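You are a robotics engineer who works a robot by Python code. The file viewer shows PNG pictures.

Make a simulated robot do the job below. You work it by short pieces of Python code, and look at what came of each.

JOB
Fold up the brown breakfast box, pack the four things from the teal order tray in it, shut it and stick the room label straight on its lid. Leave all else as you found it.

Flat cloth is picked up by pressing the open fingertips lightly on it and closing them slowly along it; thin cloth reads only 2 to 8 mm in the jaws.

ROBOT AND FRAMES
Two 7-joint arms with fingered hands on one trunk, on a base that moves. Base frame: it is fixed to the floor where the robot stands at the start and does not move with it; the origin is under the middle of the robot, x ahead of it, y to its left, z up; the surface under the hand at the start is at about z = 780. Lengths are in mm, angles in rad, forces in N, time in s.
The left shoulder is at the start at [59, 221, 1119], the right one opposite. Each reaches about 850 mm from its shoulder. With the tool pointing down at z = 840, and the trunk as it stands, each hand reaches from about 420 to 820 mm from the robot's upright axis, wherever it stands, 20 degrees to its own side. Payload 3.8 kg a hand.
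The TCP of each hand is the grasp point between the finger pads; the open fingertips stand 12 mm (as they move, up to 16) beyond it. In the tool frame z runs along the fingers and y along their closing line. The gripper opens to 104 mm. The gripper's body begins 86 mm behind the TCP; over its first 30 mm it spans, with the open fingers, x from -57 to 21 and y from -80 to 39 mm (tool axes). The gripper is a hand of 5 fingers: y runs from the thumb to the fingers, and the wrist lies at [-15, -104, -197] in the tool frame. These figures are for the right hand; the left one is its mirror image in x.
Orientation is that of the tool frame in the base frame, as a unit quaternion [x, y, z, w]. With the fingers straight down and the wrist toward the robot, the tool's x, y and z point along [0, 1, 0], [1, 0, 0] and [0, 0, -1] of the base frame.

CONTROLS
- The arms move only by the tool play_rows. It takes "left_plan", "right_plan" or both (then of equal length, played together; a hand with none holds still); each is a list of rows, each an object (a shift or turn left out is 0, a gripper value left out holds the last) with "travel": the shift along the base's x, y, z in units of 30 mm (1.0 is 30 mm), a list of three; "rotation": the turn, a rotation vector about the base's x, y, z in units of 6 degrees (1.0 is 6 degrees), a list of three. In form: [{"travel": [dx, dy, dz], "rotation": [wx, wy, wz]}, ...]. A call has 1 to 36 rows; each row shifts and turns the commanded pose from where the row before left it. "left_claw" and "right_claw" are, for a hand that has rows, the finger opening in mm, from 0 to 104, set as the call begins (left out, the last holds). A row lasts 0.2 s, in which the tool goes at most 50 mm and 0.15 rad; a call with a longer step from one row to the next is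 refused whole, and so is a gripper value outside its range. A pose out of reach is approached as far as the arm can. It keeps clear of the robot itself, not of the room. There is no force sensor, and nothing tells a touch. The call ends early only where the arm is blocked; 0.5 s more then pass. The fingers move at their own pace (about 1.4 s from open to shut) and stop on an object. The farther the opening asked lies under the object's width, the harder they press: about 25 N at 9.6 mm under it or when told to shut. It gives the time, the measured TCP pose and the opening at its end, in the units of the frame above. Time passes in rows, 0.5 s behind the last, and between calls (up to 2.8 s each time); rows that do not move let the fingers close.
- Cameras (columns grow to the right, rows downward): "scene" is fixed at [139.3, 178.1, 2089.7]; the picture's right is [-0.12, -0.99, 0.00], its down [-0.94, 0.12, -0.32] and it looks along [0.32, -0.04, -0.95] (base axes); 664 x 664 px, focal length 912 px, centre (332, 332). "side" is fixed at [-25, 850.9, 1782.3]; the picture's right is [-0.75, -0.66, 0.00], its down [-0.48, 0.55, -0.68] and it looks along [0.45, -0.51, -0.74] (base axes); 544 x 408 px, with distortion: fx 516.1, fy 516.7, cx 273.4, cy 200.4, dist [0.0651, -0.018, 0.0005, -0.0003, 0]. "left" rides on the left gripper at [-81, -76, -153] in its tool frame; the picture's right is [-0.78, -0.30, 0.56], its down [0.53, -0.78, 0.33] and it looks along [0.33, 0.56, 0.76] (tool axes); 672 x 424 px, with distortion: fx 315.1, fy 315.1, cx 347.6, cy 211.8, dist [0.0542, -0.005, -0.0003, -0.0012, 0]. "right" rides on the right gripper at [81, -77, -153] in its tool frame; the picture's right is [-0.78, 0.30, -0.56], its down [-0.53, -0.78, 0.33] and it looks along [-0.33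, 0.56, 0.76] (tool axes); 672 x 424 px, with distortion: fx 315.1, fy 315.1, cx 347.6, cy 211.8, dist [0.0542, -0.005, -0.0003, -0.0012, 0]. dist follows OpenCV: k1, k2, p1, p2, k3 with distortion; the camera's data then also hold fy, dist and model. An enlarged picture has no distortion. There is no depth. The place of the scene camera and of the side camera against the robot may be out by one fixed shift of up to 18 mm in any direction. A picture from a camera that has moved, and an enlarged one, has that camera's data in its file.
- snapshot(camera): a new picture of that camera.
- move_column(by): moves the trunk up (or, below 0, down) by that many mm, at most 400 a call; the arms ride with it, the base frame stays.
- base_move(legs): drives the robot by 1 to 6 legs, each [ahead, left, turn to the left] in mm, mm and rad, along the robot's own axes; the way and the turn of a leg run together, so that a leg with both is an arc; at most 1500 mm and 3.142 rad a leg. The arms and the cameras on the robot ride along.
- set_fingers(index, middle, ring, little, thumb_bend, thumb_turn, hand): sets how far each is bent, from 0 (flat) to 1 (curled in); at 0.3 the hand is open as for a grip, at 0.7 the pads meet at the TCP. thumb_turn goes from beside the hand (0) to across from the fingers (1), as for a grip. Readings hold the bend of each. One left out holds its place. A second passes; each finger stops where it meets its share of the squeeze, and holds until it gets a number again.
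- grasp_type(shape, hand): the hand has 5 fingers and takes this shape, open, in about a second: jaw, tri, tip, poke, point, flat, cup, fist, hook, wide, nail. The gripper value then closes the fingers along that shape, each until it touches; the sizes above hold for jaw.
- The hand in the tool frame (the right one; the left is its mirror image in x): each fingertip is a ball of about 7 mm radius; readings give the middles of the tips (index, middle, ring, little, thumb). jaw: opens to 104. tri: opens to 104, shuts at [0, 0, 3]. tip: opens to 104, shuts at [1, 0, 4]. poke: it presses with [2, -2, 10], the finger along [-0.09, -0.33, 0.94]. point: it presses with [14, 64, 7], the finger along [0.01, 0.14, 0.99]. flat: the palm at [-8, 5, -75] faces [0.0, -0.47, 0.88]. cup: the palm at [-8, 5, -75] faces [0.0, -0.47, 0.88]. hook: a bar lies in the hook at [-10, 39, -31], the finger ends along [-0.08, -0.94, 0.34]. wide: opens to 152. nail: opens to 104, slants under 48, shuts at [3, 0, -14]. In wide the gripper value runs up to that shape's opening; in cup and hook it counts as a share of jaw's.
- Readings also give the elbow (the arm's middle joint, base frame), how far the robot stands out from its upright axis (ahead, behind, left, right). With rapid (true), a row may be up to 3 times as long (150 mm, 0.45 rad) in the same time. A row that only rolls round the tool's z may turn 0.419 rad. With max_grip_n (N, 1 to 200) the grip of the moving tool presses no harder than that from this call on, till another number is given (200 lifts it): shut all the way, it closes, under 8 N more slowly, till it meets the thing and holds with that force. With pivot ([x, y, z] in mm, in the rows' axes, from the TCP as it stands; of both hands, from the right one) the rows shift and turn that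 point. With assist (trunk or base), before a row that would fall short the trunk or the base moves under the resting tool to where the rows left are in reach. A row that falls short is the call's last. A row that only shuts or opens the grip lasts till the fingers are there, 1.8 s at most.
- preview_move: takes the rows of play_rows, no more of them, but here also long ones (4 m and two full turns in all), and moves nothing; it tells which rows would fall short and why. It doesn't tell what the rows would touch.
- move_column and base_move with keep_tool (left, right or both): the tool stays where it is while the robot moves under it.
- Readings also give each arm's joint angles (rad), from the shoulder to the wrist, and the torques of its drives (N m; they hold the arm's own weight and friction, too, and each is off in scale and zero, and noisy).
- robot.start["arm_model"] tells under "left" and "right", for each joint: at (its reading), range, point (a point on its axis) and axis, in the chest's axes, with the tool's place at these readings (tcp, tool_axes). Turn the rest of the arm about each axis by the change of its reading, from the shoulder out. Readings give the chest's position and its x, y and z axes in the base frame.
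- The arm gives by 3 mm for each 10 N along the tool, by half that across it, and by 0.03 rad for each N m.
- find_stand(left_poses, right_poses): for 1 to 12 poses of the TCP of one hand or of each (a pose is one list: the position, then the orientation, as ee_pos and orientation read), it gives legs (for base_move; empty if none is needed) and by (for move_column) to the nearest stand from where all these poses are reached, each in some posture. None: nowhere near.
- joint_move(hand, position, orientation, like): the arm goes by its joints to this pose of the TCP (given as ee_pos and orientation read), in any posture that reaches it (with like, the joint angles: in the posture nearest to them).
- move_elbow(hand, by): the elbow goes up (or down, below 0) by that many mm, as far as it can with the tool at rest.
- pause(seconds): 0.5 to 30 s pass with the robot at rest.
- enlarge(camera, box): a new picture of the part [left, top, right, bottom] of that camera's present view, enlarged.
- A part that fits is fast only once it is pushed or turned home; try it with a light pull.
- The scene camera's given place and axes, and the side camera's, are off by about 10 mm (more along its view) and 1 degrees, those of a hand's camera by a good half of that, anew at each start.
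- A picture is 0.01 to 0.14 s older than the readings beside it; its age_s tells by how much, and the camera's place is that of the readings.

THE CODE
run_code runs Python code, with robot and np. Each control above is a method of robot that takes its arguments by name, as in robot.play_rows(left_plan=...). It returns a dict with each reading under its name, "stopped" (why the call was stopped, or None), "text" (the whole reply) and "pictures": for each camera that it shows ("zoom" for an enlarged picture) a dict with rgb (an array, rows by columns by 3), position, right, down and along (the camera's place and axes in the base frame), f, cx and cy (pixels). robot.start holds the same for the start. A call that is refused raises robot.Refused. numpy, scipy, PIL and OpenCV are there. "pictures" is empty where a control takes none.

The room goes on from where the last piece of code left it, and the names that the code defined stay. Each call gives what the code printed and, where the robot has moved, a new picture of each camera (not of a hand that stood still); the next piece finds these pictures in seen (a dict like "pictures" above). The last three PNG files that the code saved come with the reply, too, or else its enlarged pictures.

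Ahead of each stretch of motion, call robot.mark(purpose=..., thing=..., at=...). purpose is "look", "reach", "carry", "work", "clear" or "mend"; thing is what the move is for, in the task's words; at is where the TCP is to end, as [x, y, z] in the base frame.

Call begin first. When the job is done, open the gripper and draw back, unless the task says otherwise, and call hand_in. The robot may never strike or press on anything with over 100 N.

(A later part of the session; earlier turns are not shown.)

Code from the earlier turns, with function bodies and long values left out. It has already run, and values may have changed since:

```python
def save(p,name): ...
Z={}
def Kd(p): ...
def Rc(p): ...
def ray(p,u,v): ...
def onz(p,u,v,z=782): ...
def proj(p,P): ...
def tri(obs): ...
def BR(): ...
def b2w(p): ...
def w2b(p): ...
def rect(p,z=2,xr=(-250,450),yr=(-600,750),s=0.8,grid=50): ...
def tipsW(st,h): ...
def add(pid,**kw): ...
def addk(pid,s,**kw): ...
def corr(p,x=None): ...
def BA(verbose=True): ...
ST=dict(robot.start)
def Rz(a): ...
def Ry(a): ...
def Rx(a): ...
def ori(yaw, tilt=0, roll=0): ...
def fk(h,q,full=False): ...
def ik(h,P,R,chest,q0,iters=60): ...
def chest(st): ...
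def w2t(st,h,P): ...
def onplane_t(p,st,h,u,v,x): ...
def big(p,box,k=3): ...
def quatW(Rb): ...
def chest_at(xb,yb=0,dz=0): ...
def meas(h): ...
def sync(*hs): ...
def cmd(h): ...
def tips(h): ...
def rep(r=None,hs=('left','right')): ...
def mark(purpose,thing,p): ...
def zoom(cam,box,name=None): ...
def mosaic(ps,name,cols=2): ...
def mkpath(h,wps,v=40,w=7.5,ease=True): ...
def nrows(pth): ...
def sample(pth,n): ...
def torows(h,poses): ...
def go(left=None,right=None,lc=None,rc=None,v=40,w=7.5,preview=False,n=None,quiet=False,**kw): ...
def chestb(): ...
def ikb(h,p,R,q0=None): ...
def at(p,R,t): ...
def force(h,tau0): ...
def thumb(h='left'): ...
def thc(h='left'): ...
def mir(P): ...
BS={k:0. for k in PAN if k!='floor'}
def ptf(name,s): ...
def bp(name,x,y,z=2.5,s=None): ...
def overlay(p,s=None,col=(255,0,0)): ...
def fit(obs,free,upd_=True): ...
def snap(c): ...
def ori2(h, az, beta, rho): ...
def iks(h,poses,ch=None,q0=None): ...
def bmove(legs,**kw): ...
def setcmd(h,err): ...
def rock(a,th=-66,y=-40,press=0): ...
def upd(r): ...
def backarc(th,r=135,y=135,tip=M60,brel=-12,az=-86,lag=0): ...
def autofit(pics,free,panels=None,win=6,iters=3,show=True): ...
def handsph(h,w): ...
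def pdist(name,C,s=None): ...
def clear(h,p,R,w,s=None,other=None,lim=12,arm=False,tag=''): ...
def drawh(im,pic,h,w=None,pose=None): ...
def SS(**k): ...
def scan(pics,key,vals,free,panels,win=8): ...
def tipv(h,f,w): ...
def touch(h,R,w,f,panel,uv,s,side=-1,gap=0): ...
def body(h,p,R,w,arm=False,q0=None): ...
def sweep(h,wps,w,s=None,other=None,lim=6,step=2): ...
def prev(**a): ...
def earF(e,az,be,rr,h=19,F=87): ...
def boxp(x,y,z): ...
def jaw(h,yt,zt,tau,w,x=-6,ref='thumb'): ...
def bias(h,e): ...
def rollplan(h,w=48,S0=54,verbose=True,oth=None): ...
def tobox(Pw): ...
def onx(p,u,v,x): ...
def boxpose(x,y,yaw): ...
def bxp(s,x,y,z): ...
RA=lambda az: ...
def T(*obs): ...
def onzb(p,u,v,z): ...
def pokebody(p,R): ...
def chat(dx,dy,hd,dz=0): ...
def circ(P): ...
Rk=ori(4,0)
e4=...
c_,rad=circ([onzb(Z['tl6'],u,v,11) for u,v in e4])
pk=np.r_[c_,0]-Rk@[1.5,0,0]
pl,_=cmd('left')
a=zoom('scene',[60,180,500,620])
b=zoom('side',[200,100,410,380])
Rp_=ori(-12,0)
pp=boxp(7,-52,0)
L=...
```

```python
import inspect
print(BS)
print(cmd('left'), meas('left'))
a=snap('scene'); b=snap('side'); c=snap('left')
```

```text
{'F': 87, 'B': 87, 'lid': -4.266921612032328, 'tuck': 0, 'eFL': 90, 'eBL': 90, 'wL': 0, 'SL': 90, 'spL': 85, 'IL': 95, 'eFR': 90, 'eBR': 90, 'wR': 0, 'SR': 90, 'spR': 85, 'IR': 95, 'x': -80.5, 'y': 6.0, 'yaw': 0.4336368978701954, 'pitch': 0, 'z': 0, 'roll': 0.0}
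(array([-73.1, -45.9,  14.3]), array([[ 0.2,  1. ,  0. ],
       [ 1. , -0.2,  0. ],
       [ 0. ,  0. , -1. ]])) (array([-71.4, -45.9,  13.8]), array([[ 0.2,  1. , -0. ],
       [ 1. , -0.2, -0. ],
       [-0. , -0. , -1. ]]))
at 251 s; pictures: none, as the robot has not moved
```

```python
save(a,'a.png'); save(b,'b.png'); save(c,'c.png')
```

```text
at 251 s; pictures: a.png, b.png, c.png
```

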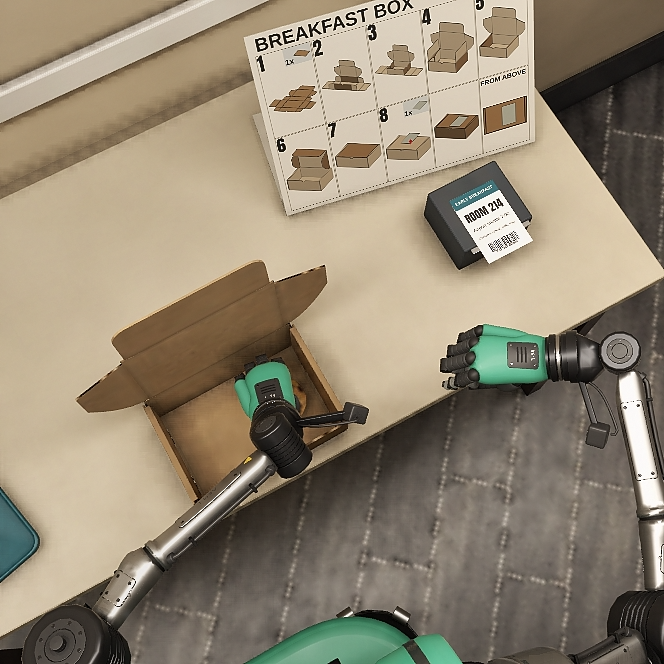

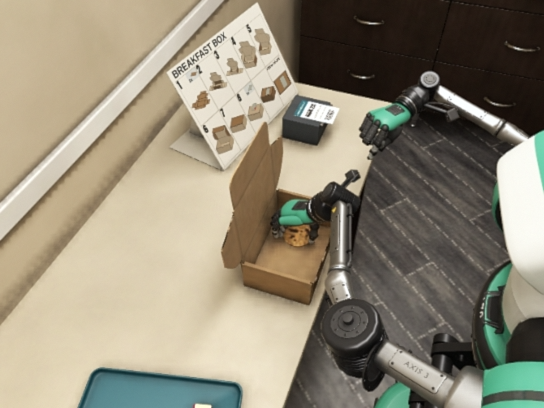

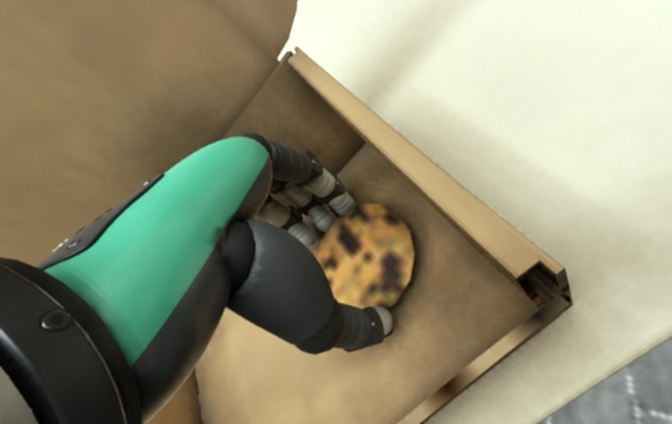

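```python
print(list(Z.keys()))
for k in ['tl7','tl8']:
    save(Z[k],k+'.png')
print(ST['left_opening'] if 'left_opening' in ST else [k for k in ST])
```

```text
['a', 'b', 'c', 'r1', 'r2', 'r3', 'l1', 'l2', 'l3', 's1', 'd1', 'd2', 'd3', 'd4', 'd5', 'h1', 'h2', 'h3', 'e1', 'e2', 'e3', 'e4', 'r4', 'r5', 'l4', 'l5', 's2', 's3', 'n1', 'n2', 'n3', 'n4', 'n5', 'n6', 'n7', 't', 'd', 't1', 'd1x', 'tr1', 'tr2', 'tr3', 'tr4', 'tl1', 'tl2', 'tr5', 'tl3', 'tl4', 'tl5', 'tl6', 'tl7', 'tl8', 'tl9']
['stopped', 'text', 'time_s', 'left_ee_pos', 'left_orientation', 'left_gripper_width', 'left_shape', 'left_bend', 'left_fingertips', 'left_joint angles', 'left_joint torques', 'left_elbow', 'right_ee_pos', 'right_orientation', 'right_gripper_width', 'right_shape', 'right_bend', 'right_fingertips', 'right_joint angles', 'right_joint torques', 'right_elbow', 'trunk travel left (down, up)', 'robot x, y, heading', 'stands out', 'chest position', 'chest axes', 'pictures', 'arm_model', "left joints allow a turn about the tool's z of", "right joints allow a turn about the tool's z of"]
at 251 s; pictures: tl7.png, tl8.png
```

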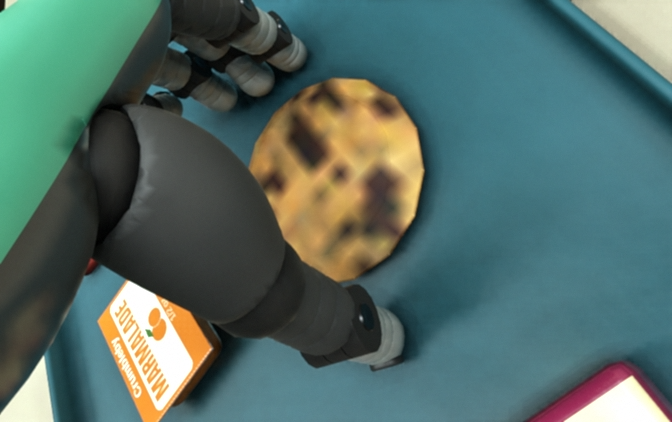

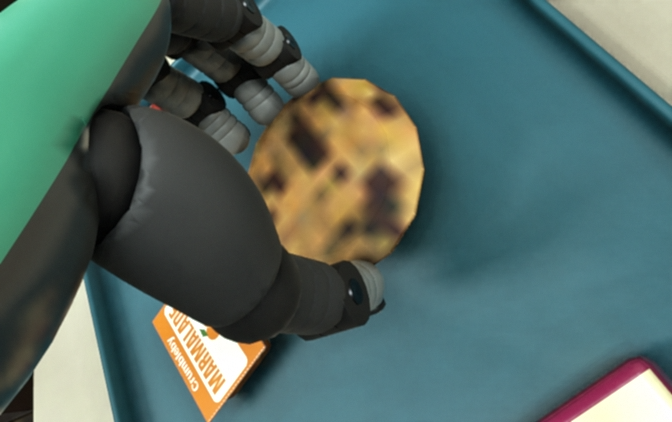

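```python
print(ST['left_gripper_width'])
p,R=cmd('left'); pm,Rm=meas('left')
clear('left',pm,Rm,70); clear('left',pm,Rm,79)
wp=[((-75,-45,30),None),((-80,-38,75),None),((-88,-10,116),None),((-90,60,122),ori(-5)),((-90,255,122),ori(8)),((-10,450,105),ori(18)),((95,585,85),ori(18))]
sweep('left',wp,79)
iks('left',[((-90,255,122),ori(8)),((95,585,85),ori(18)),((111,591,16),ori(18)),((111,591,16),ori(-72)),((25,557,16),ori(-45)),((25,557,16),ori(40))])
```

```text
61.3
 left [-71.4 -45.9  13.8] ['floor:middletip 0', 'B:ring2 4', 'table:middletip 3']
 left [-71.4 -45.9  13.8] ['floor:middletip 0', 'B:ring2 3', 'table:middletip 3']
sweep left 21 {}
[-90. 255. 122.] [1.71, 0.68, -1.6, 2.06, 0.88, -1.51, 1.54] 0.0 0.0 elbow [-289.2  570.8  330.9] wrist [-195.6  255.3  319.3]
[ 95. 585.  85.] [1.44, 0.88, -1.24, 1.16, 0.98, -1.04, 0.66] 0.0 0.0 elbow [-334.4  617.4  287. ] wrist [ -9.1 566.9 282.3]
[111. 591.  16.] [1.29, 0.75, -1.11, 0.95, 0.89, -0.92, 0.57] 0.0 0.0 elbow [-319.9  588.3  249.8] wrist [  6.9 572.9 213.3]
[111. 591.  16.] [1.42, 0.55, -0.84, 0.35, 1.56, -1.49, -1.61] 76.9 3.4 elbow [-280.8  543.7  277. ] wrist [ 25.6 657.  235.7]
[ 25. 557.  16.] [1.01, 0.86, -0.68, 1.09, 1.52, -1.15, -0.88] 0.0 0.0 elbow [-366.7  617.9  220.1] wrist [-38.3 641.4 213.3]
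[ 25. 557.  16.] [1.02, 0.89, -0.91, 1.5, 0.54, -1.34, 1.22] 0.0 0.0 elbow [-371.3  621.2  219.6] wrist [-64.7 501.3 213.3]
at 251 s; pictures: none, as the robot has not moved
```

```python
mark('clear','cookie',(-88,-10,116))
go(left=[((-73.5,-45.9,15.5),None,1,3)],lc=78,max_grip_n=200,quiet=True)
mark('reach','tea sachet',(85,580,85))
r=go(left=[((-75,-45,30),None,10),((-80,-38,75),None,25),((-88,-10,116),None),((-90,60,122),ori(-5)),((-90,255,122),ori(8)),((-10,450,105),ori(18)),((85,580,85),ori(18))],lc=84)
Z['ta1']=snap('left')
```

```text
22 rows
left tcp [ 88.2 581.   84.8] err [ 3.2  1.  -0.2] rot [-0.4  0.1 -0.4] w 83.0 q [1.44, 0.91, -1.27, 1.21, 1.0, -1.03, 0.69]
at 258 s; pictures: scene, left, side
```

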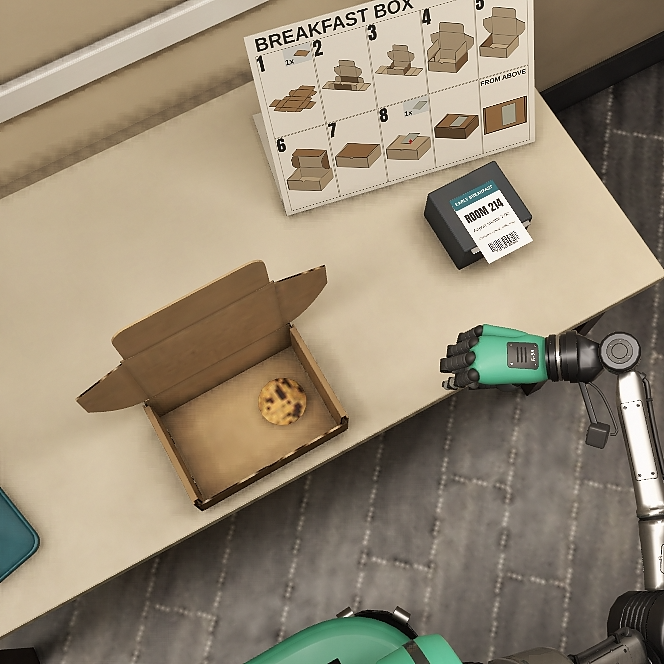

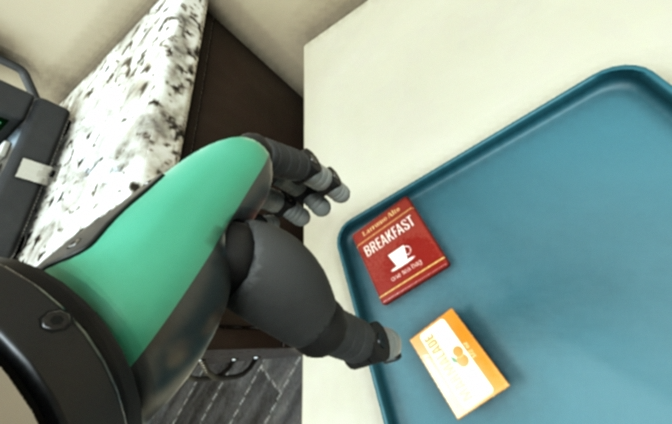

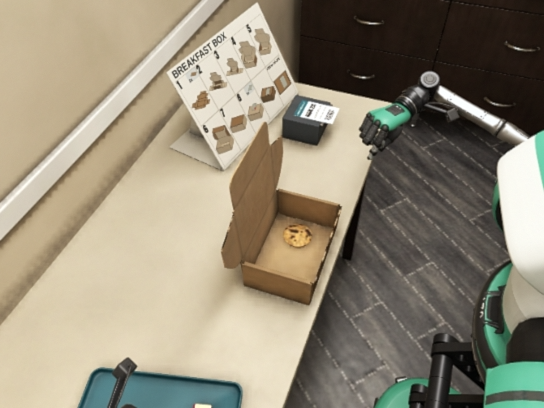

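```python
Z['ta2']=zoom('left',[320,170,490,330],'ta2')
Z['ta3']=zoom('left',[380,280,540,424],'ta3')
print(Z['ta2']['rgb'].shape,Z['ta3']['rgb'].shape)
```

```text
(422, 672, 3) (422, 672, 3)
at 258 s; pictures: ta2.png, ta3.png
```

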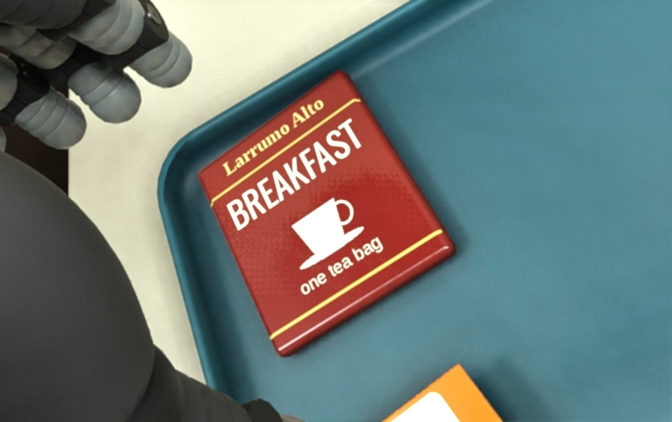

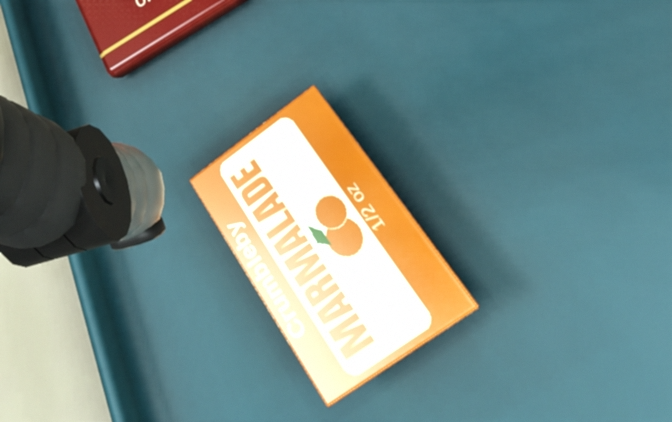

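```python
np.set_printoptions(precision=1,suppress=True)
p=Z['ta2']
for nm,(u,v) in dict(FL=(197,173),FR=(341,68),NR=(455,248),NL=(279,355)).items(): print(nm,onzb(p,u,v,9.5))
print('rim far top', onzb(p,200,127,17),onzb(p,400,8,17))
print('rim far foot', onzb(p,360,76,6),onzb(p,480,5,6))
print('rim left top', onzb(p,163,225,17),onzb(p,203,380,17))
print('rim left foot', onzb(p,200,250,6),onzb(p,235,385,6))
q=Z['ta3']
J={'a':(189,181),'b':(314,85),'c':(480,306),'d':(328,407)}
for z in (17,20,23):
    print(z,[onzb(q,u,v,z)[:2] for u,v in J.values()])
# triangulate with the tl7/tl8
print(T((q,480,306),(Z['tl7'],221,344)), w2b(T((q,480,306),(Z['tl7'],221,344))[0]))
print(w2b(T((q,328,407),(Z['tl8'],209,419))[0]),T((q,328,407),(Z['tl8'],209,419))[1])
print(w2b(T((q,189,181),(Z['tl8'],153,320))[0]),T((q,189,181),(Z['tl8'],153,320))[1])
print(w2b(T((q,480,306),(Z['tl8'],269,346))[0]),T((q,480,306),(Z['tl8'],269,346))[1])
```

```text
FL [132.2 626.8   9.5]
FR [153.8 570.3   9.5]
NR [ 89.8 545.8   9.5]
NL [ 68.6 602.7   9.5]
rim far top [144.9 619.9  17. ] [163.3 546.2  17. ]
rim far foot [150.8 565.7   6. ] [161.5 525.3   6. ]
rim left top [114.2 636.8  17. ] [ 63.5 625.1  17. ]
rim left foot [106.5 629.8   6. ] [ 62.3 620.5   6. ]
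17 [array([ 41.1, 581.4]), array([ 58.7, 548.5]), array([ 14.5, 524.8]), array([ -3. , 557.7])]
20 [array([ 41. , 580.1]), array([ 58.4, 547.7]), array([ 14.8, 524.3]), array([ -2.5, 556.8])]
23 [array([ 40.9, 578.8]), array([ 58. , 546.9]), array([ 15. , 523.8]), array([ -2.1, 555.8])]
(array([319.6, 781.8, 796.4]), [1.7, 1.7]) [ 16.  524.2  16.4]
[ -1.4 556.   20.9] [1.1, 1.1]
[ 41.7 579.8  19.8] [0.7, 0.7]
[ 15.1 524.3  18.9] [0.4, 0.4]
at 258 s; pictures: none, as the robot has not moved
```

```python
mark('reach','marmalade',(29,550,18))
r=go(left=[((30,551,48),ori(28)),((28,550,32),ori(28),10)],lc=66)
Z['ja1']=zoom('left',[250,130,490,370],'ja1')
print(tips('left'))
```

```text
5 rows
left tcp [ 29.5 549.4  30.2] err [ 1.5 -0.6 -1.8] rot [-0.3 -0.2 -0.4] w 65.6 q [1.34, 1.03, -1.35, 1.54, 0.78, -1.11, 1.16]
[[ 67.8 562.3  26.2]
 [ 60.9 578.4  25.1]
 [ 53.1 591.6  30.2]
 [ 47.3 605.6  41.8]
 [ -7.  530.3  27.1]]
at 259 s; pictures: scene, left, side, ja1.png
```

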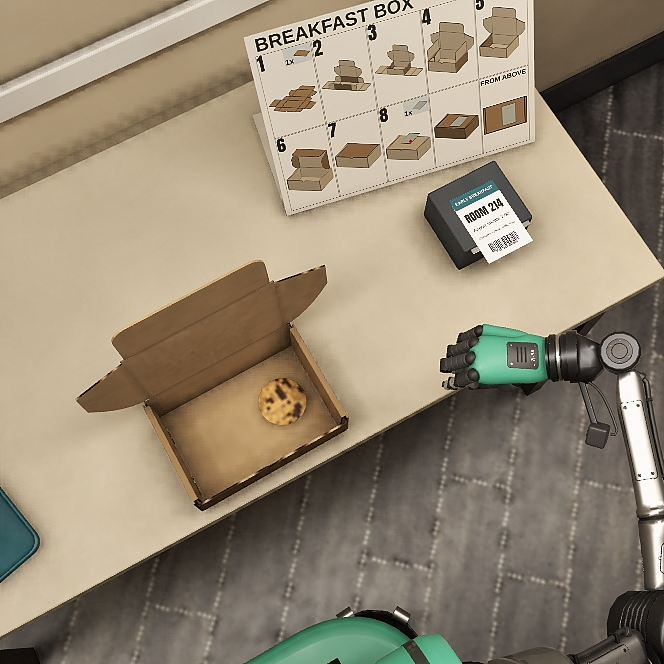

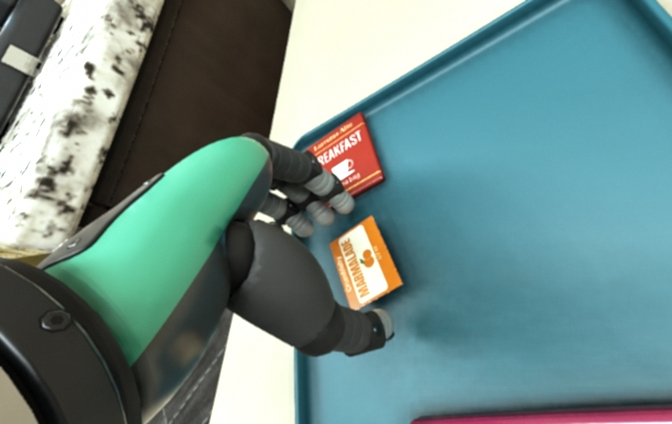

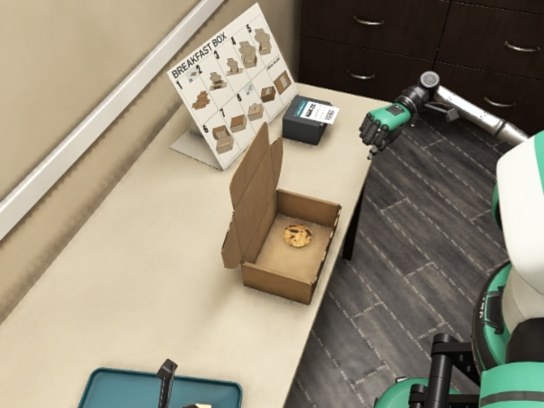

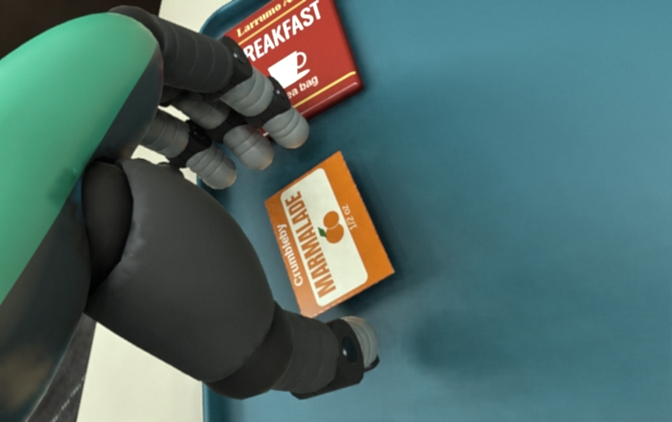

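```python
q=Z['ta3']; j=Z['ja1']
for (u,v),(u2,v2) in [((189,181),(264,202)),((314,85),(340,151)),((480,306),(395,272))]:
    P,res=T((q,u,v),(j,u2,v2)); print(w2b(P),res,onzb(j,u2,v2,20))
go(left=[((27.5,550.3,20),None,6)],quiet=True)
r=go(left=[((27.5,550.3,20),None)],lc=30,n=4,max_grip_n=8)
print(tips('left'))
Z['ja2']=zoom('left',[250,130,490,370],'ja2')
```

```text
[ 41.4 580.8  18. ] [0.3, 0.3] [ 41.  578.9  20. ]
[ 58.8 548.1  18. ] [0.2, 0.2] [ 58.1 546.8  20. ]
[ 15.  524.3  19.3] [0.3, 0.3] [ 15.1 523.7  20. ]
4 rows
left tcp [ 28.2 550.5  18.9] err [ 0.7  0.2 -1.1] rot [-0.3 -0.2 -0.4] w 41.0 q [1.32, 1.02, -1.36, 1.52, 0.77, -1.09, 1.17]
[[ 56.6 557.5  14.6]
 [ 48.4 573.6  15.2]
 [ 34.9 584.9  18.8]
 [ 30.6 599.3  30.3]
 [  2.5 536.9  15.5]]
at 262 s; pictures: scene, left, side, ja2.png
```

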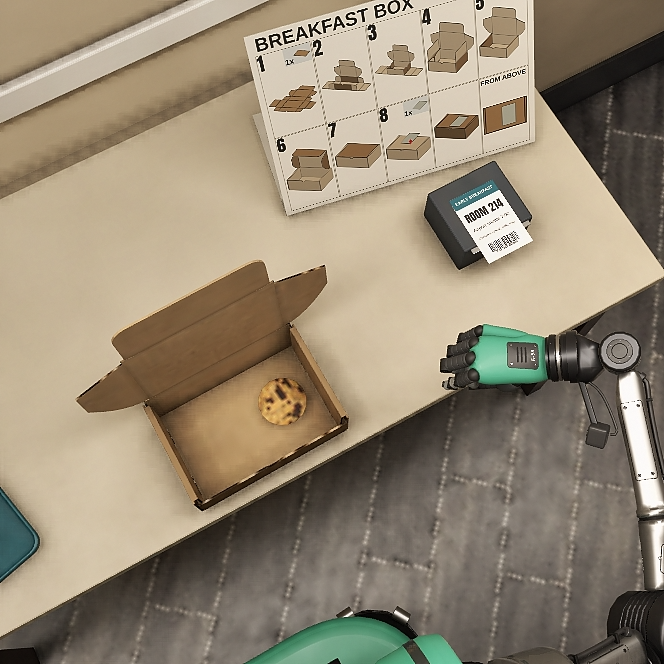

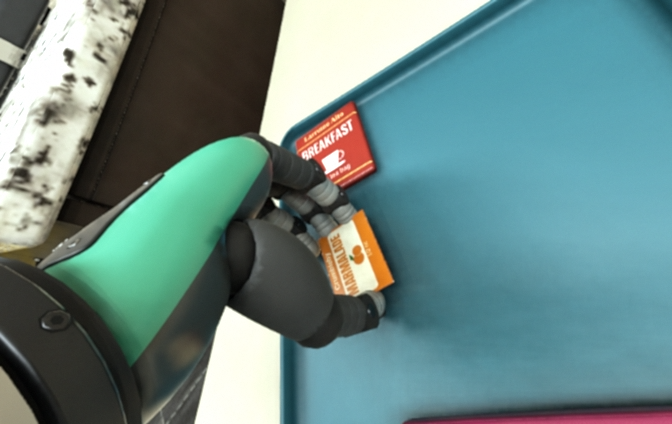

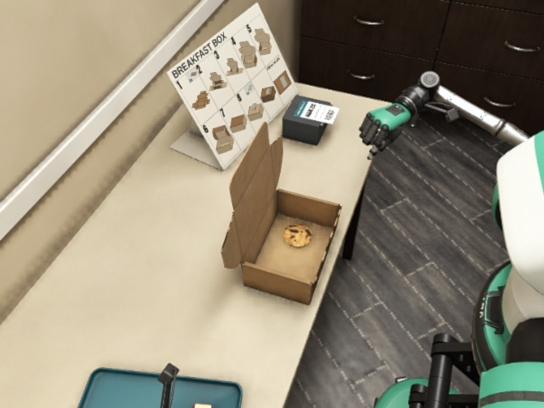

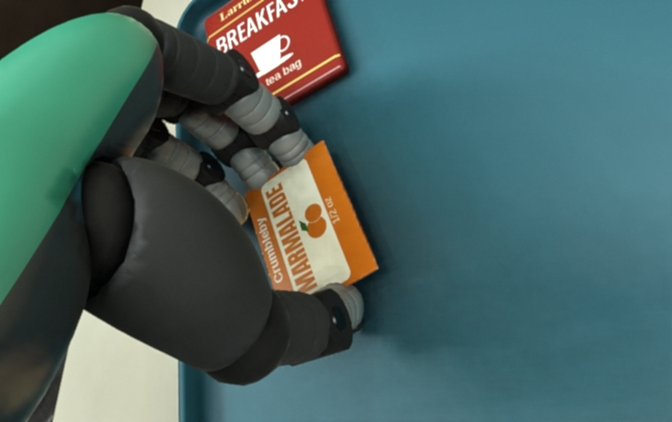

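```python
pj=boxp(-47.5,0,0); pj[2]=17.2
print(pj)
for yw in (-90,-80):
    iks('left',[((-90,255,120),ori(-40)),((-118,60,120),ori(yw)),((pj[0],pj[1],100),ori(yw)),(pj,ori(yw))])
    clear('left',pj,ori(yw),48); clear('left',pj,ori(yw),60)
    for z in (40,60,80): clear('left',pj+[0,0,z-17],ori(yw),60)
wp=[((27.5,550.3,45),None,8),((10,510,75),ori(15)),((-60,350,115),ori(-20)),((-100,230,122),ori(-50)),((-118,70,122),ori(-88)),((-122,15,100),ori(-90)),((-124,6,60),None),(pj,None)]
sweep('left',wp,48,lim=12)
```

```text
[-128.     5.6   17.2]
[-90. 255. 120.] [1.41, 0.86, -1.27, 2.02, 1.12, -1.12, 0.46] 0.0 0.0 elbow [-331.2  612.5  278.2] wrist [-160.4  333.7  317.3]
[-118.   60.  120.] [1.44, 0.24, -1.27, 1.5, 1.51, -1.17, -0.42] 0.0 0.0 elbow [-253.3  452.4  262.8] wrist [-103.   164.5  317.3]
[-128.     5.6  100. ] [1.43, 0.08, -1.32, 1.38, 1.45, -1.12, -0.39] 0.0 0.0 elbow [-251.3  406.3  257.7] wrist [-113.   110.1  297.3]
[-128.     5.6   17.2] [1.26, 0.06, -1.33, 1.3, 1.34, -1.04, -0.49] 0.0 0.0 elbow [-269.4  399.9  211.1] wrist [-113.   110.1  214.5]
 left [-128.     5.6   17.2] ['floor:middletip 4', 'table:middletip 6']
 left [-128.     5.6   17.2] ['floor:middletip 4', 'table:middletip 6']
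 left [-128.     5.6   40.2] []
 left [-128.     5.6   60.2] []
 left [-128.     5.6   80.2] []
[-90. 255. 120.] [1.41, 0.86, -1.27, 2.02, 1.12, -1.12, 0.46] 0.0 0.0 elbow [-331.2  612.5  278.2] wrist [-160.4  333.7  317.3]
[-118.   60.  120.] [1.45, 0.27, -1.3, 1.58, 1.39, -1.12, -0.18] 0.0 0.0 elbow [-254.6  461.9  263.9] wrist [-121.4  165.5  317.3]
[-128.     5.6  100. ] [1.44, 0.12, -1.34, 1.46, 1.32, -1.08, -0.13] 0.0 0.0 elbow [-251.4  415.2  257.8] wrist [-131.4  111.1  297.3]
[-128.     5.6   17.2] [1.26, 0.1, -1.35, 1.39, 1.19, -1.0, -0.22] 0.0 0.0 elbow [-270.8  409.4  208. ] wrist [-131.4  111.1  214.5]
 left [-128.     5.6   17.2] ['floor:middletip 4', 'F:thumb3 11', 'table:middletip 6']
 left [-128.     5.6   17.2] ['floor:middletip 4', 'F:thumb3 11', 'table:middletip 6']
 left [-128.     5.6   40.2] []
 left [-128.     5.6   60.2] []
 left [-128.     5.6   80.2] []
sweep left 24 {'floor': (4, 'middletip', 23), 'table': (6, 'middletip', 23)}
at 262 s; pictures: none, as the robot has not moved
```

```python
mark('carry','marmalade',pj)
wp=[((27.5,550.3,45),None,8),((10,510,75),ori(15)),((-60,350,115),ori(-20)),((-100,230,122),ori(-50)),((-118,70,122),ori(-88)),((-123,15,100),ori(-90),30),((-125,6,60),None,25),((-126,6,32),None,14)]
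r=go(left=wp)
Z['ja3']=snap('left'); print(tobox(b2w(tips('left'))))
```

```text
26 rows
left tcp [-123.3    5.6   30.5] err [ 2.7 -0.4 -1.5] rot [-0.1  0.  -0.1] w 40.9 q [1.4, 0.08, -1.46, 1.3, 1.5, -0.96, -0.47]
[[-49.9 -28.4  26.2]
 [-32.6 -28.6  26.8]
 [-15.6 -22.2  30.6]
 [ -0.9 -25.1  42.2]
 [-42.7  28.3  27.9]]
at 267 s; pictures: scene, left, side
```

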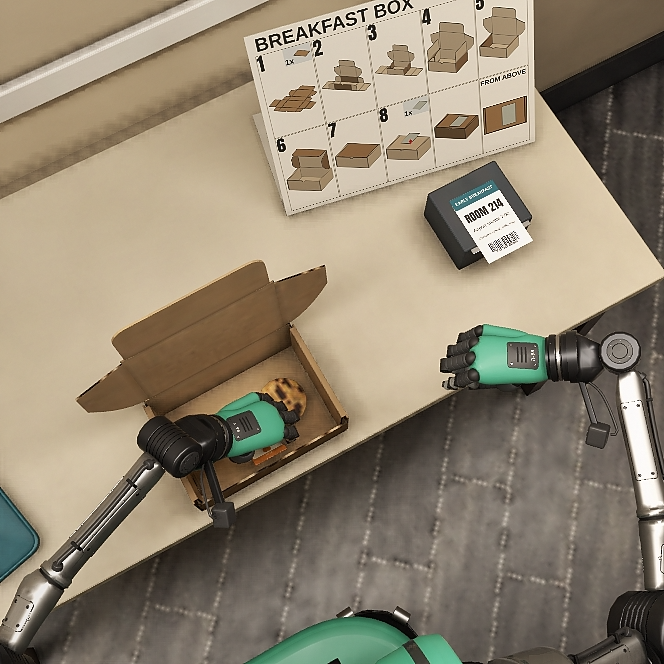

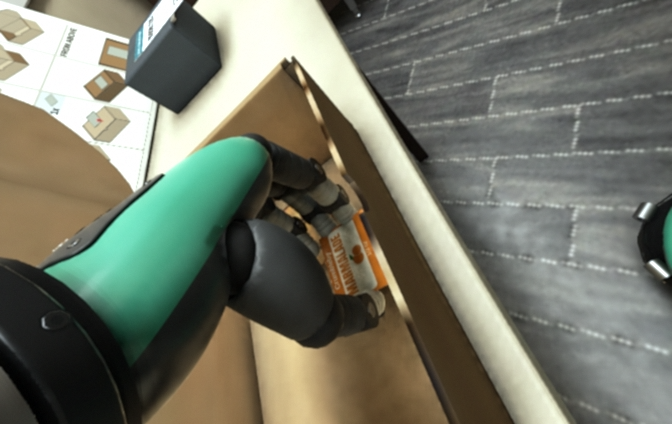

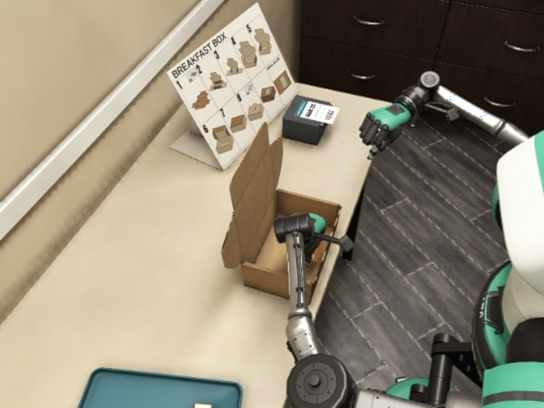

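```python
r=go(left=[((-129,6,18.0),None,6)])
Z['ja4']=zoom('left',[250,130,490,370],'ja4')
# tea features: ends of the lower yellow line, cup handle
for (u,v),(u2,v2) in [((345,212),(286,41))]:
    P,res=T((Z['ta2'],u,v),(Z['ja2'],u2,v2)); print(w2b(P),res)
mosaic([Z['ta2']['rgb'][180:340,260:460].repeat(3,0).repeat(3,1), Z['ja2']['rgb'][0:160,190:390].repeat(3,0).repeat(3,1)],'m') if False else None
from PIL import Image
A=np.hstack([Z['ta2']['rgb'][180:340,260:460].repeat(3,0).repeat(3,1), Z['ja2']['rgb'][0:160,190:390].repeat(3,0).repeat(3,1)])
Image.fromarray(A.astype('uint8')).save('m.png')
```

```text
4 rows
left tcp [-127.9    5.    17.4] err [ 1.1 -1.  -0.6] rot [-0.1  0.   0. ] w 41.0 q [1.37, 0.08, -1.47, 1.3, 1.48, -0.94, -0.47]
[107.3 575.4   9.4] [0.7, 0.7]
at 268 s; pictures: scene, left, side, ja4.png, m.png
```

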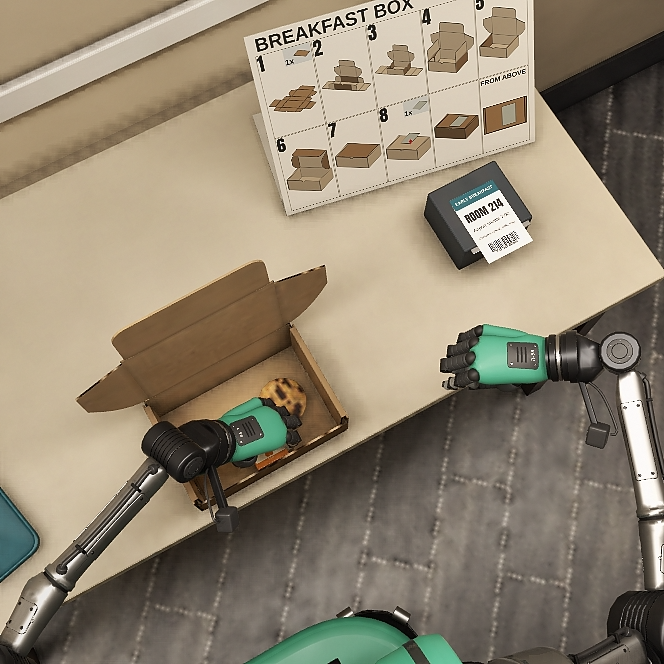

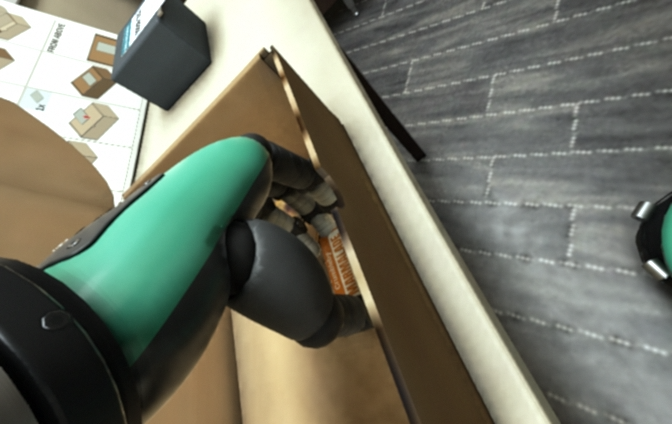

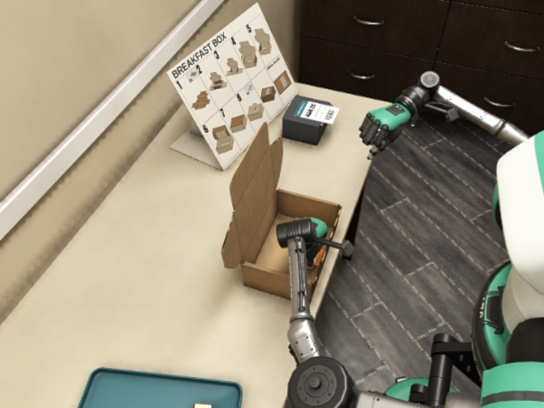

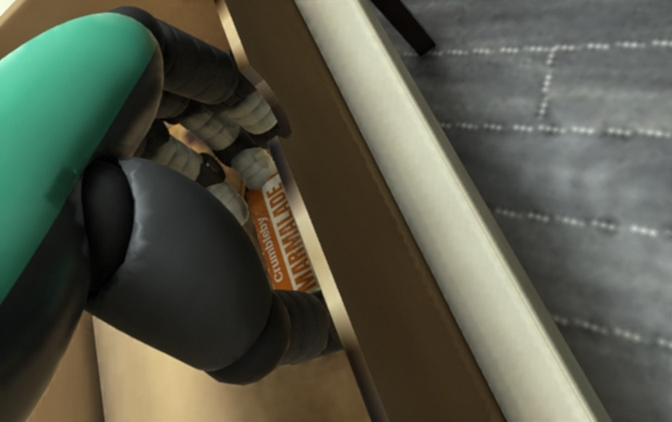

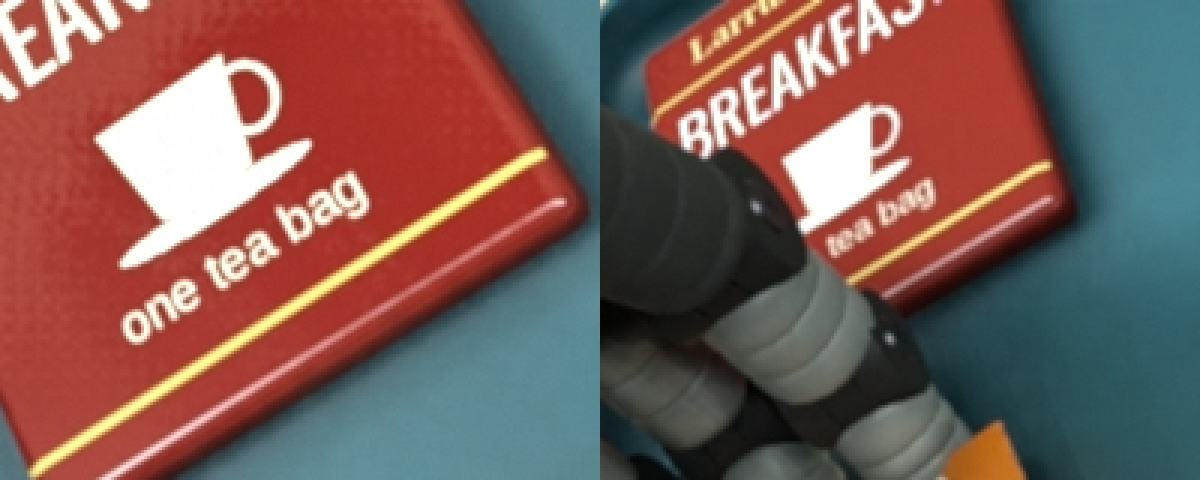

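```python
for (u,v),(u2,v2) in [((334,197.7),(279.7,34)),((364,227.7),(293.7,53.3)),((441.7,230.7),(340.3,54.3))]:
    P,res=T((Z['ta2'],u,v),(Z['ja2'],u2,v2)); print(w2b(P),res)
TC=np.array([111,586.4,0]); TY=20.9
def tl(x,y,z,c=None,yaw=None): 
    return (TC if c is None else c)+Rz(TY if yaw is None else yaw)@np.array([x,y,z],float)
pd=tl(18-49,-8,20); print(pd)
mark('clear','marmalade',(-123,15,105))
go(left=[((-128.5,6,19),None,1,3)],lc=60,max_grip_n=200,quiet=True)
mark('reach','tea sachet',pd)
r=go(left=[((-126,6,40),None,12),((-123,12,100),None,30),((-116,70,124),ori(-80)),((-100,230,124),ori(-40)),((-30,420,105),ori(0)),(pd+[-12,-20,42],ori(TY)),(pd+[-1.5,0,10],ori(TY),16)],lc=84)
Z['ta4']=zoom('left',[250,130,490,370],'ta4'); print(tips('left'))
```

```text
[112.1 578.8   9.3] [0.0, 0.0]
[101.2 570.9   8.8] [0.2, 0.2]
[ 95.6 548.5   8.7] [0.2, 0.2]
[ 84.9 567.9  20. ]
24 rows
left tcp [ 84.9 568.5  28.2] err [ 1.5  0.7 -1.8] rot [-0.2 -0.3 -0.3] w 84.9 q [1.4, 0.89, -1.37, 1.21, 0.92, -0.96, 0.85]
[[133.6 580.   24.3]
 [127.3 596.8  24.2]
 [121.3 610.7  28.4]
 [117.2 626.3  43.6]
 [ 37.9 550.9  24.6]]
at 276 s; pictures: scene, left, side, ta4.png
```

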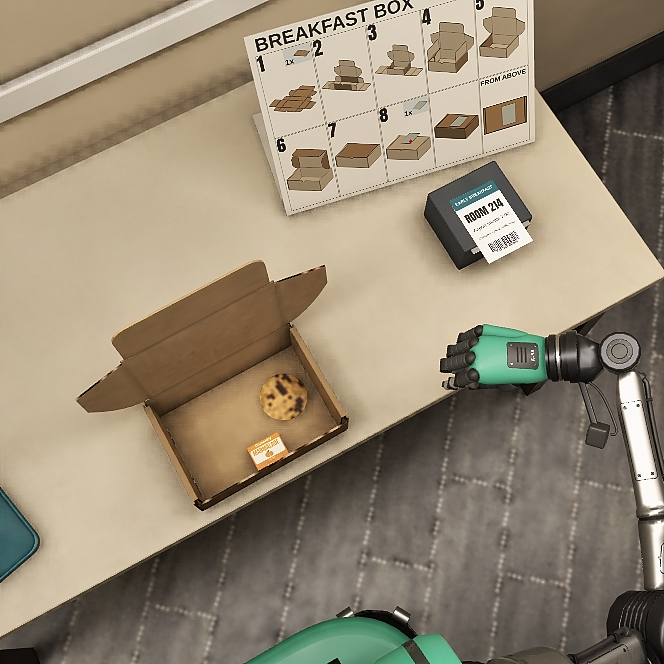

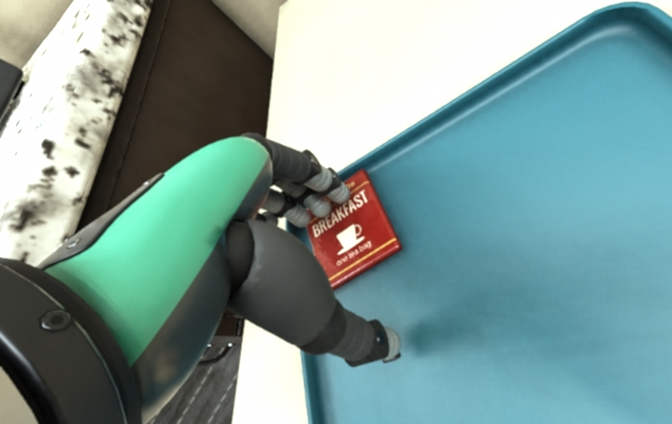

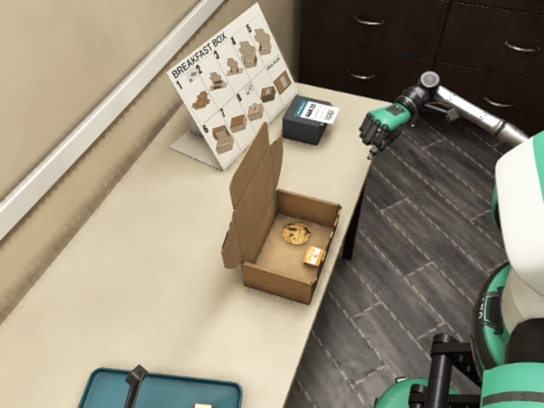

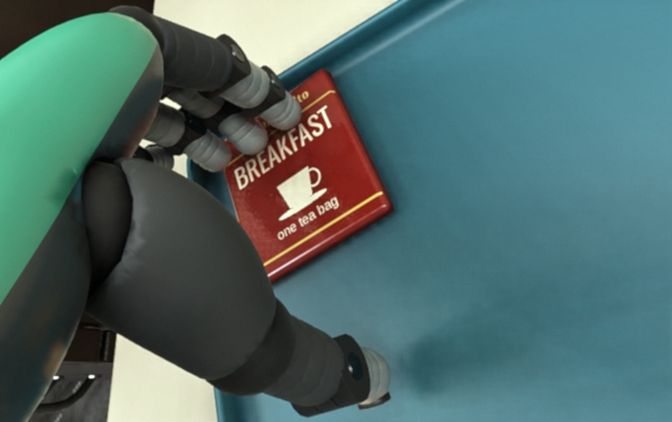

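```python
mark('work','tea sachet',pd+Rz(TY)@[-27,-7,0])
tq0=np.array(ST['left_joint torques'])
p0=cmd('left')[0]
r=go(left=[((p0[0],p0[1],19.6),None,5)])
print(tips('left')); print(np.round(np.array(ST['left_joint torques'])-tq0,2))
```

```text
4 rows
left tcp [ 85.2 567.9  22. ] err [1.8 0.  2.4] rot [ 0.1 -0.9 -0.2] w 84.8 q [1.39, 0.88, -1.37, 1.21, 0.9, -0.94, 0.87]
[[133.9 579.4  18.7]
 [127.5 596.3  18.5]
 [121.5 610.1  22.7]
 [117.2 625.7  38. ]
 [ 38.2 550.2  17.8]]
[-3.3 -1.5 -2.3 -0.1  0.8 -0.4 -0. ]
at 277 s; pictures: scene, left, side
```

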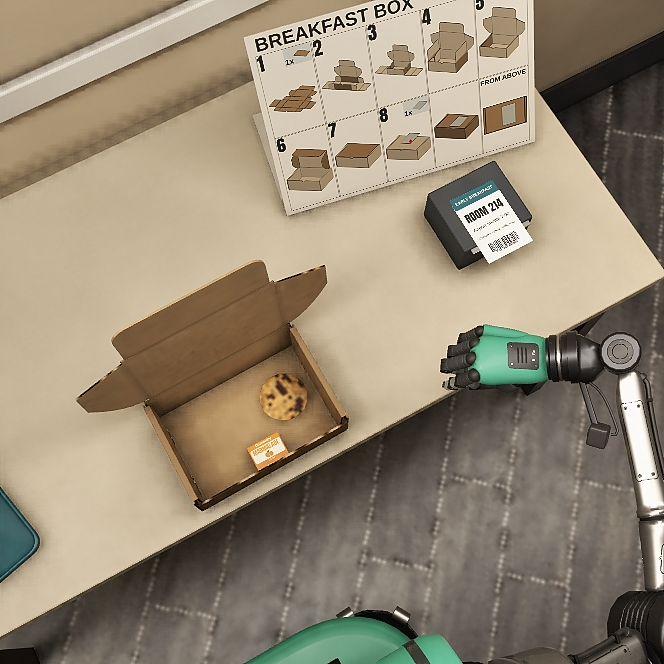

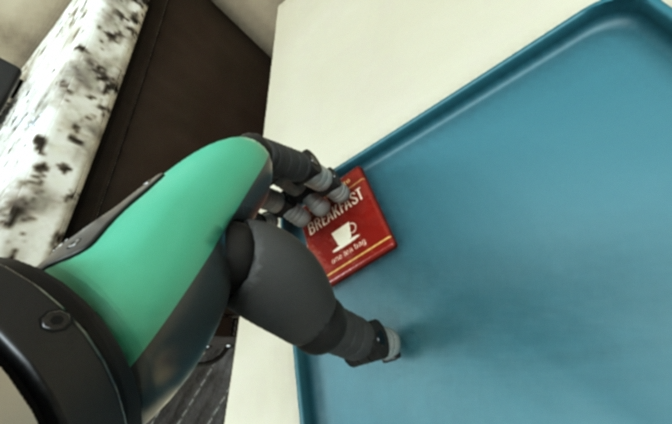

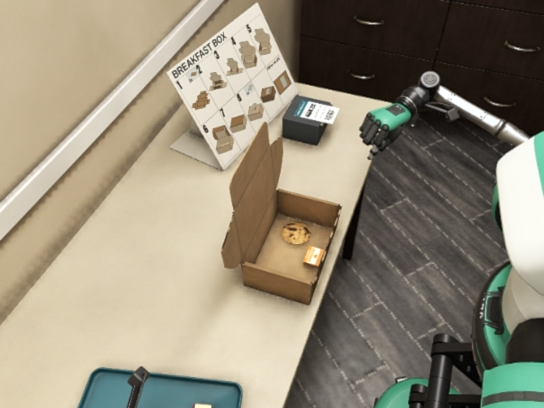

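```python
Z['ta5']=zoom('left',[250,130,490,370]); s0=zoom('side',[60,340,260,408])
p1=np.array([p0[0],p0[1],21.0])
r=go(left=[(p1+Rz(TY)@[-2,-0.5,0],None,2),(p1+Rz(TY)@[-29,-7,0],None,5)])
Z['ta6']=zoom('left',[250,130,490,370],'ta6'); s1=zoom('side',[60,340,260,408])
Image.fromarray(np.vstack([s0['rgb'],s1['rgb']])).save('m.png')
print(tips('left'))
```

```text
8 rows
left tcp [ 61.8 549.9  22.7] err [ 3.  -1.1  1.7] rot [ 0.2 -1.  -0.2] w 84.5 q [1.38, 0.95, -1.4, 1.37, 0.85, -0.97, 0.98]
[[110.5 561.5  19.5]
 [103.7 577.   19.2]
 [ 98.1 592.2  23.5]
 [ 93.8 607.7  38.8]
 [ 14.9 532.2  18.5]]
at 279 s; pictures: scene, left, side, ta6.png, m.png
```

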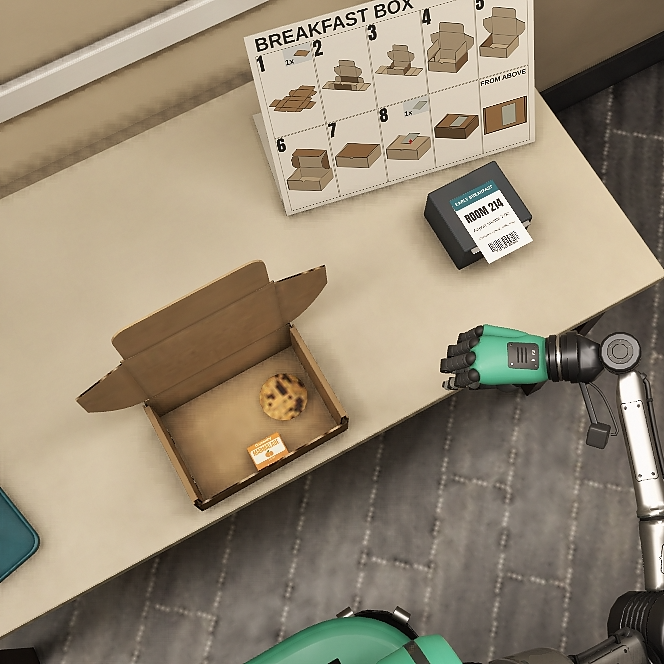

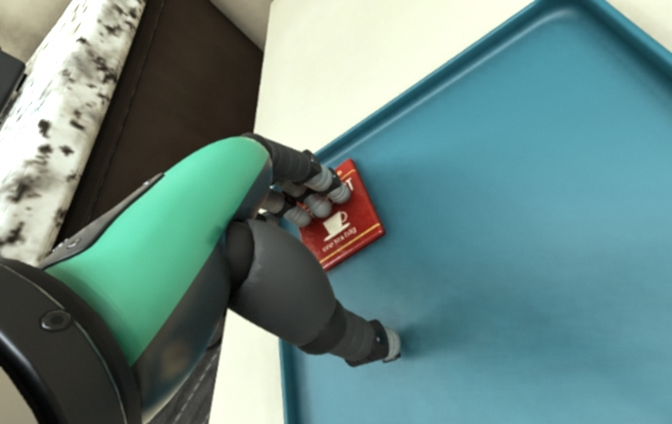

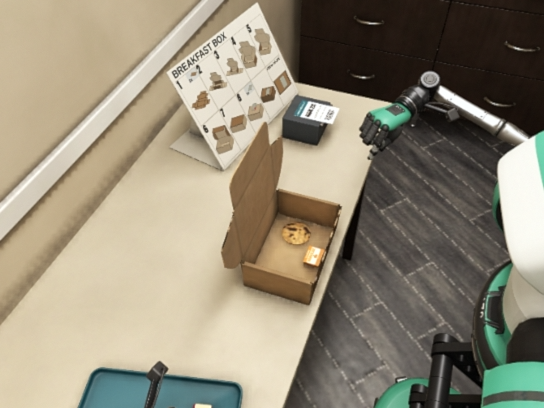

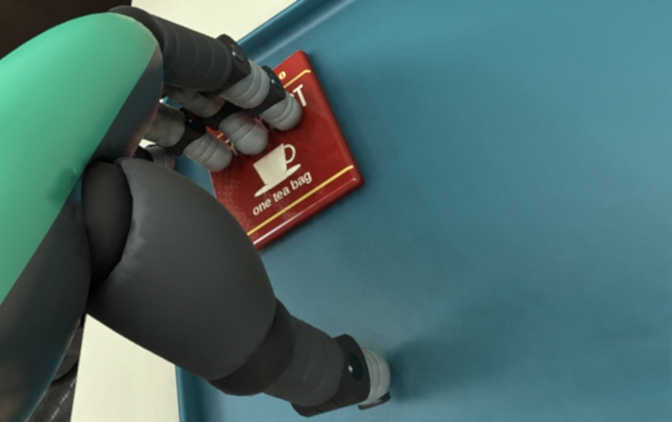

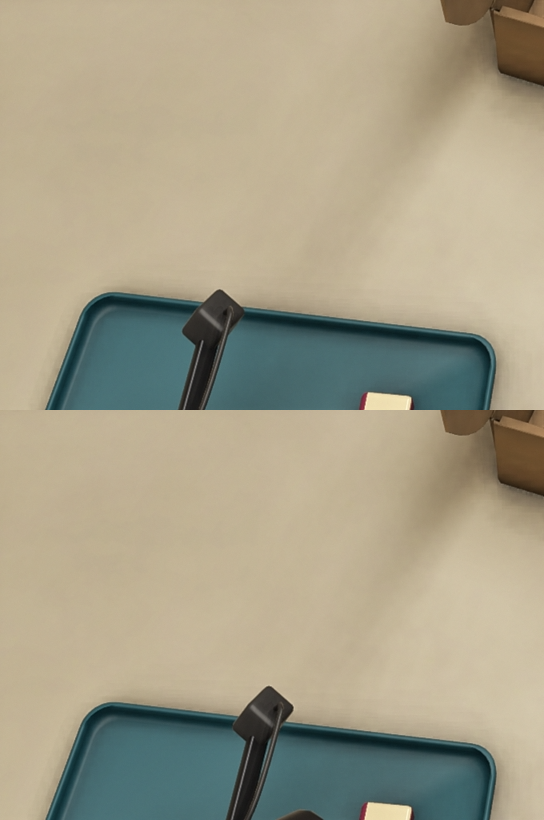

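```python
p=Z['ta6']
n_=np.array([0.970,0.242,0])
for nm,(u,v) in dict(FR=(303,49),NR=(364,180),Nmid=(258,247),yl=(353,165)).items():
    P=onzb(p,u,v,9.5); print(nm,P,round(P@n_,1))
p=Z['ta4']
for nm,(u,v) in dict(FR=(326,67),NR=(394,208),Nmid=(272,280),yl=(382,192)).items():
    P=onzb(p,u,v,9.5); print(nm,P,round(P@n_,1))
Z['ta7']=zoom('left',[300,110,420,210],'ta7')
Z['ta8']=zoom('left',[240,150,340,250],'ta8')
```

```text
FR [140.  558.5   9.5] 270.9
NR [ 76.8 533.8   9.5] 203.7
Nmid [ 59.5 579.6   9.5] 198.0
yl [ 83.3 537.8   9.5] 211.0
FR [155.7 568.8   9.5] 288.6
NR [ 90.7 544.    9.5] 219.7
Nmid [ 71.7 595.7   9.5] 213.8
yl [ 97.3 548.1   9.5] 227.0
at 279 s; pictures: ta7.png, ta8.png
```

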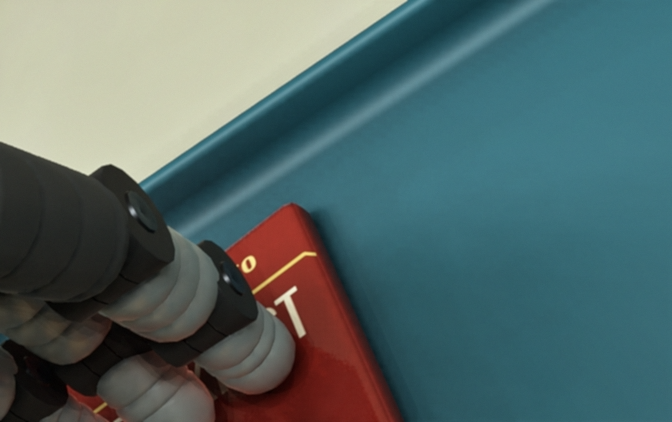

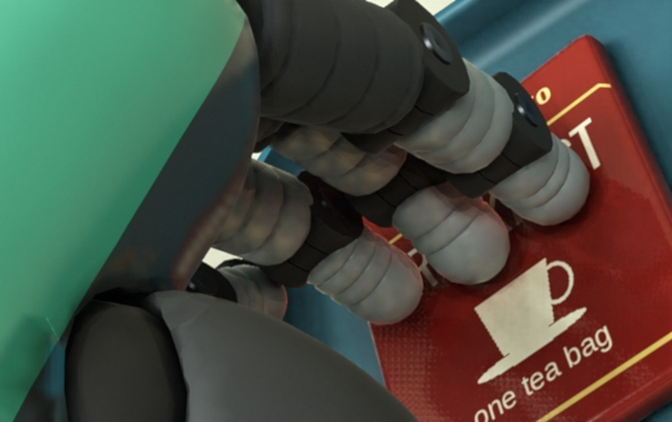

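```python
p2=cmd('left')[0]
r=go(left=[(p2+Rz(TY)@[-19,-2,-0.3],None,5)])
Z['ta6']=zoom('left',[250,130,490,370],'ta6'); print(tips('left'))
```

```text
5 rows
left tcp [ 44.  542.9  22.7] err [2.3 0.5 2. ] rot [ 0.2 -1.  -0.4] w 84.4 q [1.36, 1.0, -1.4, 1.48, 0.82, -1.0, 1.04]
[[ 92.8 554.3  19.5]
 [ 86.  569.9  19.2]
 [ 80.5 585.   23.5]
 [ 76.2 600.5  38.8]
 [ -2.9 525.3  18.5]]
at 280 s; pictures: scene, left, side, ta6.png
```

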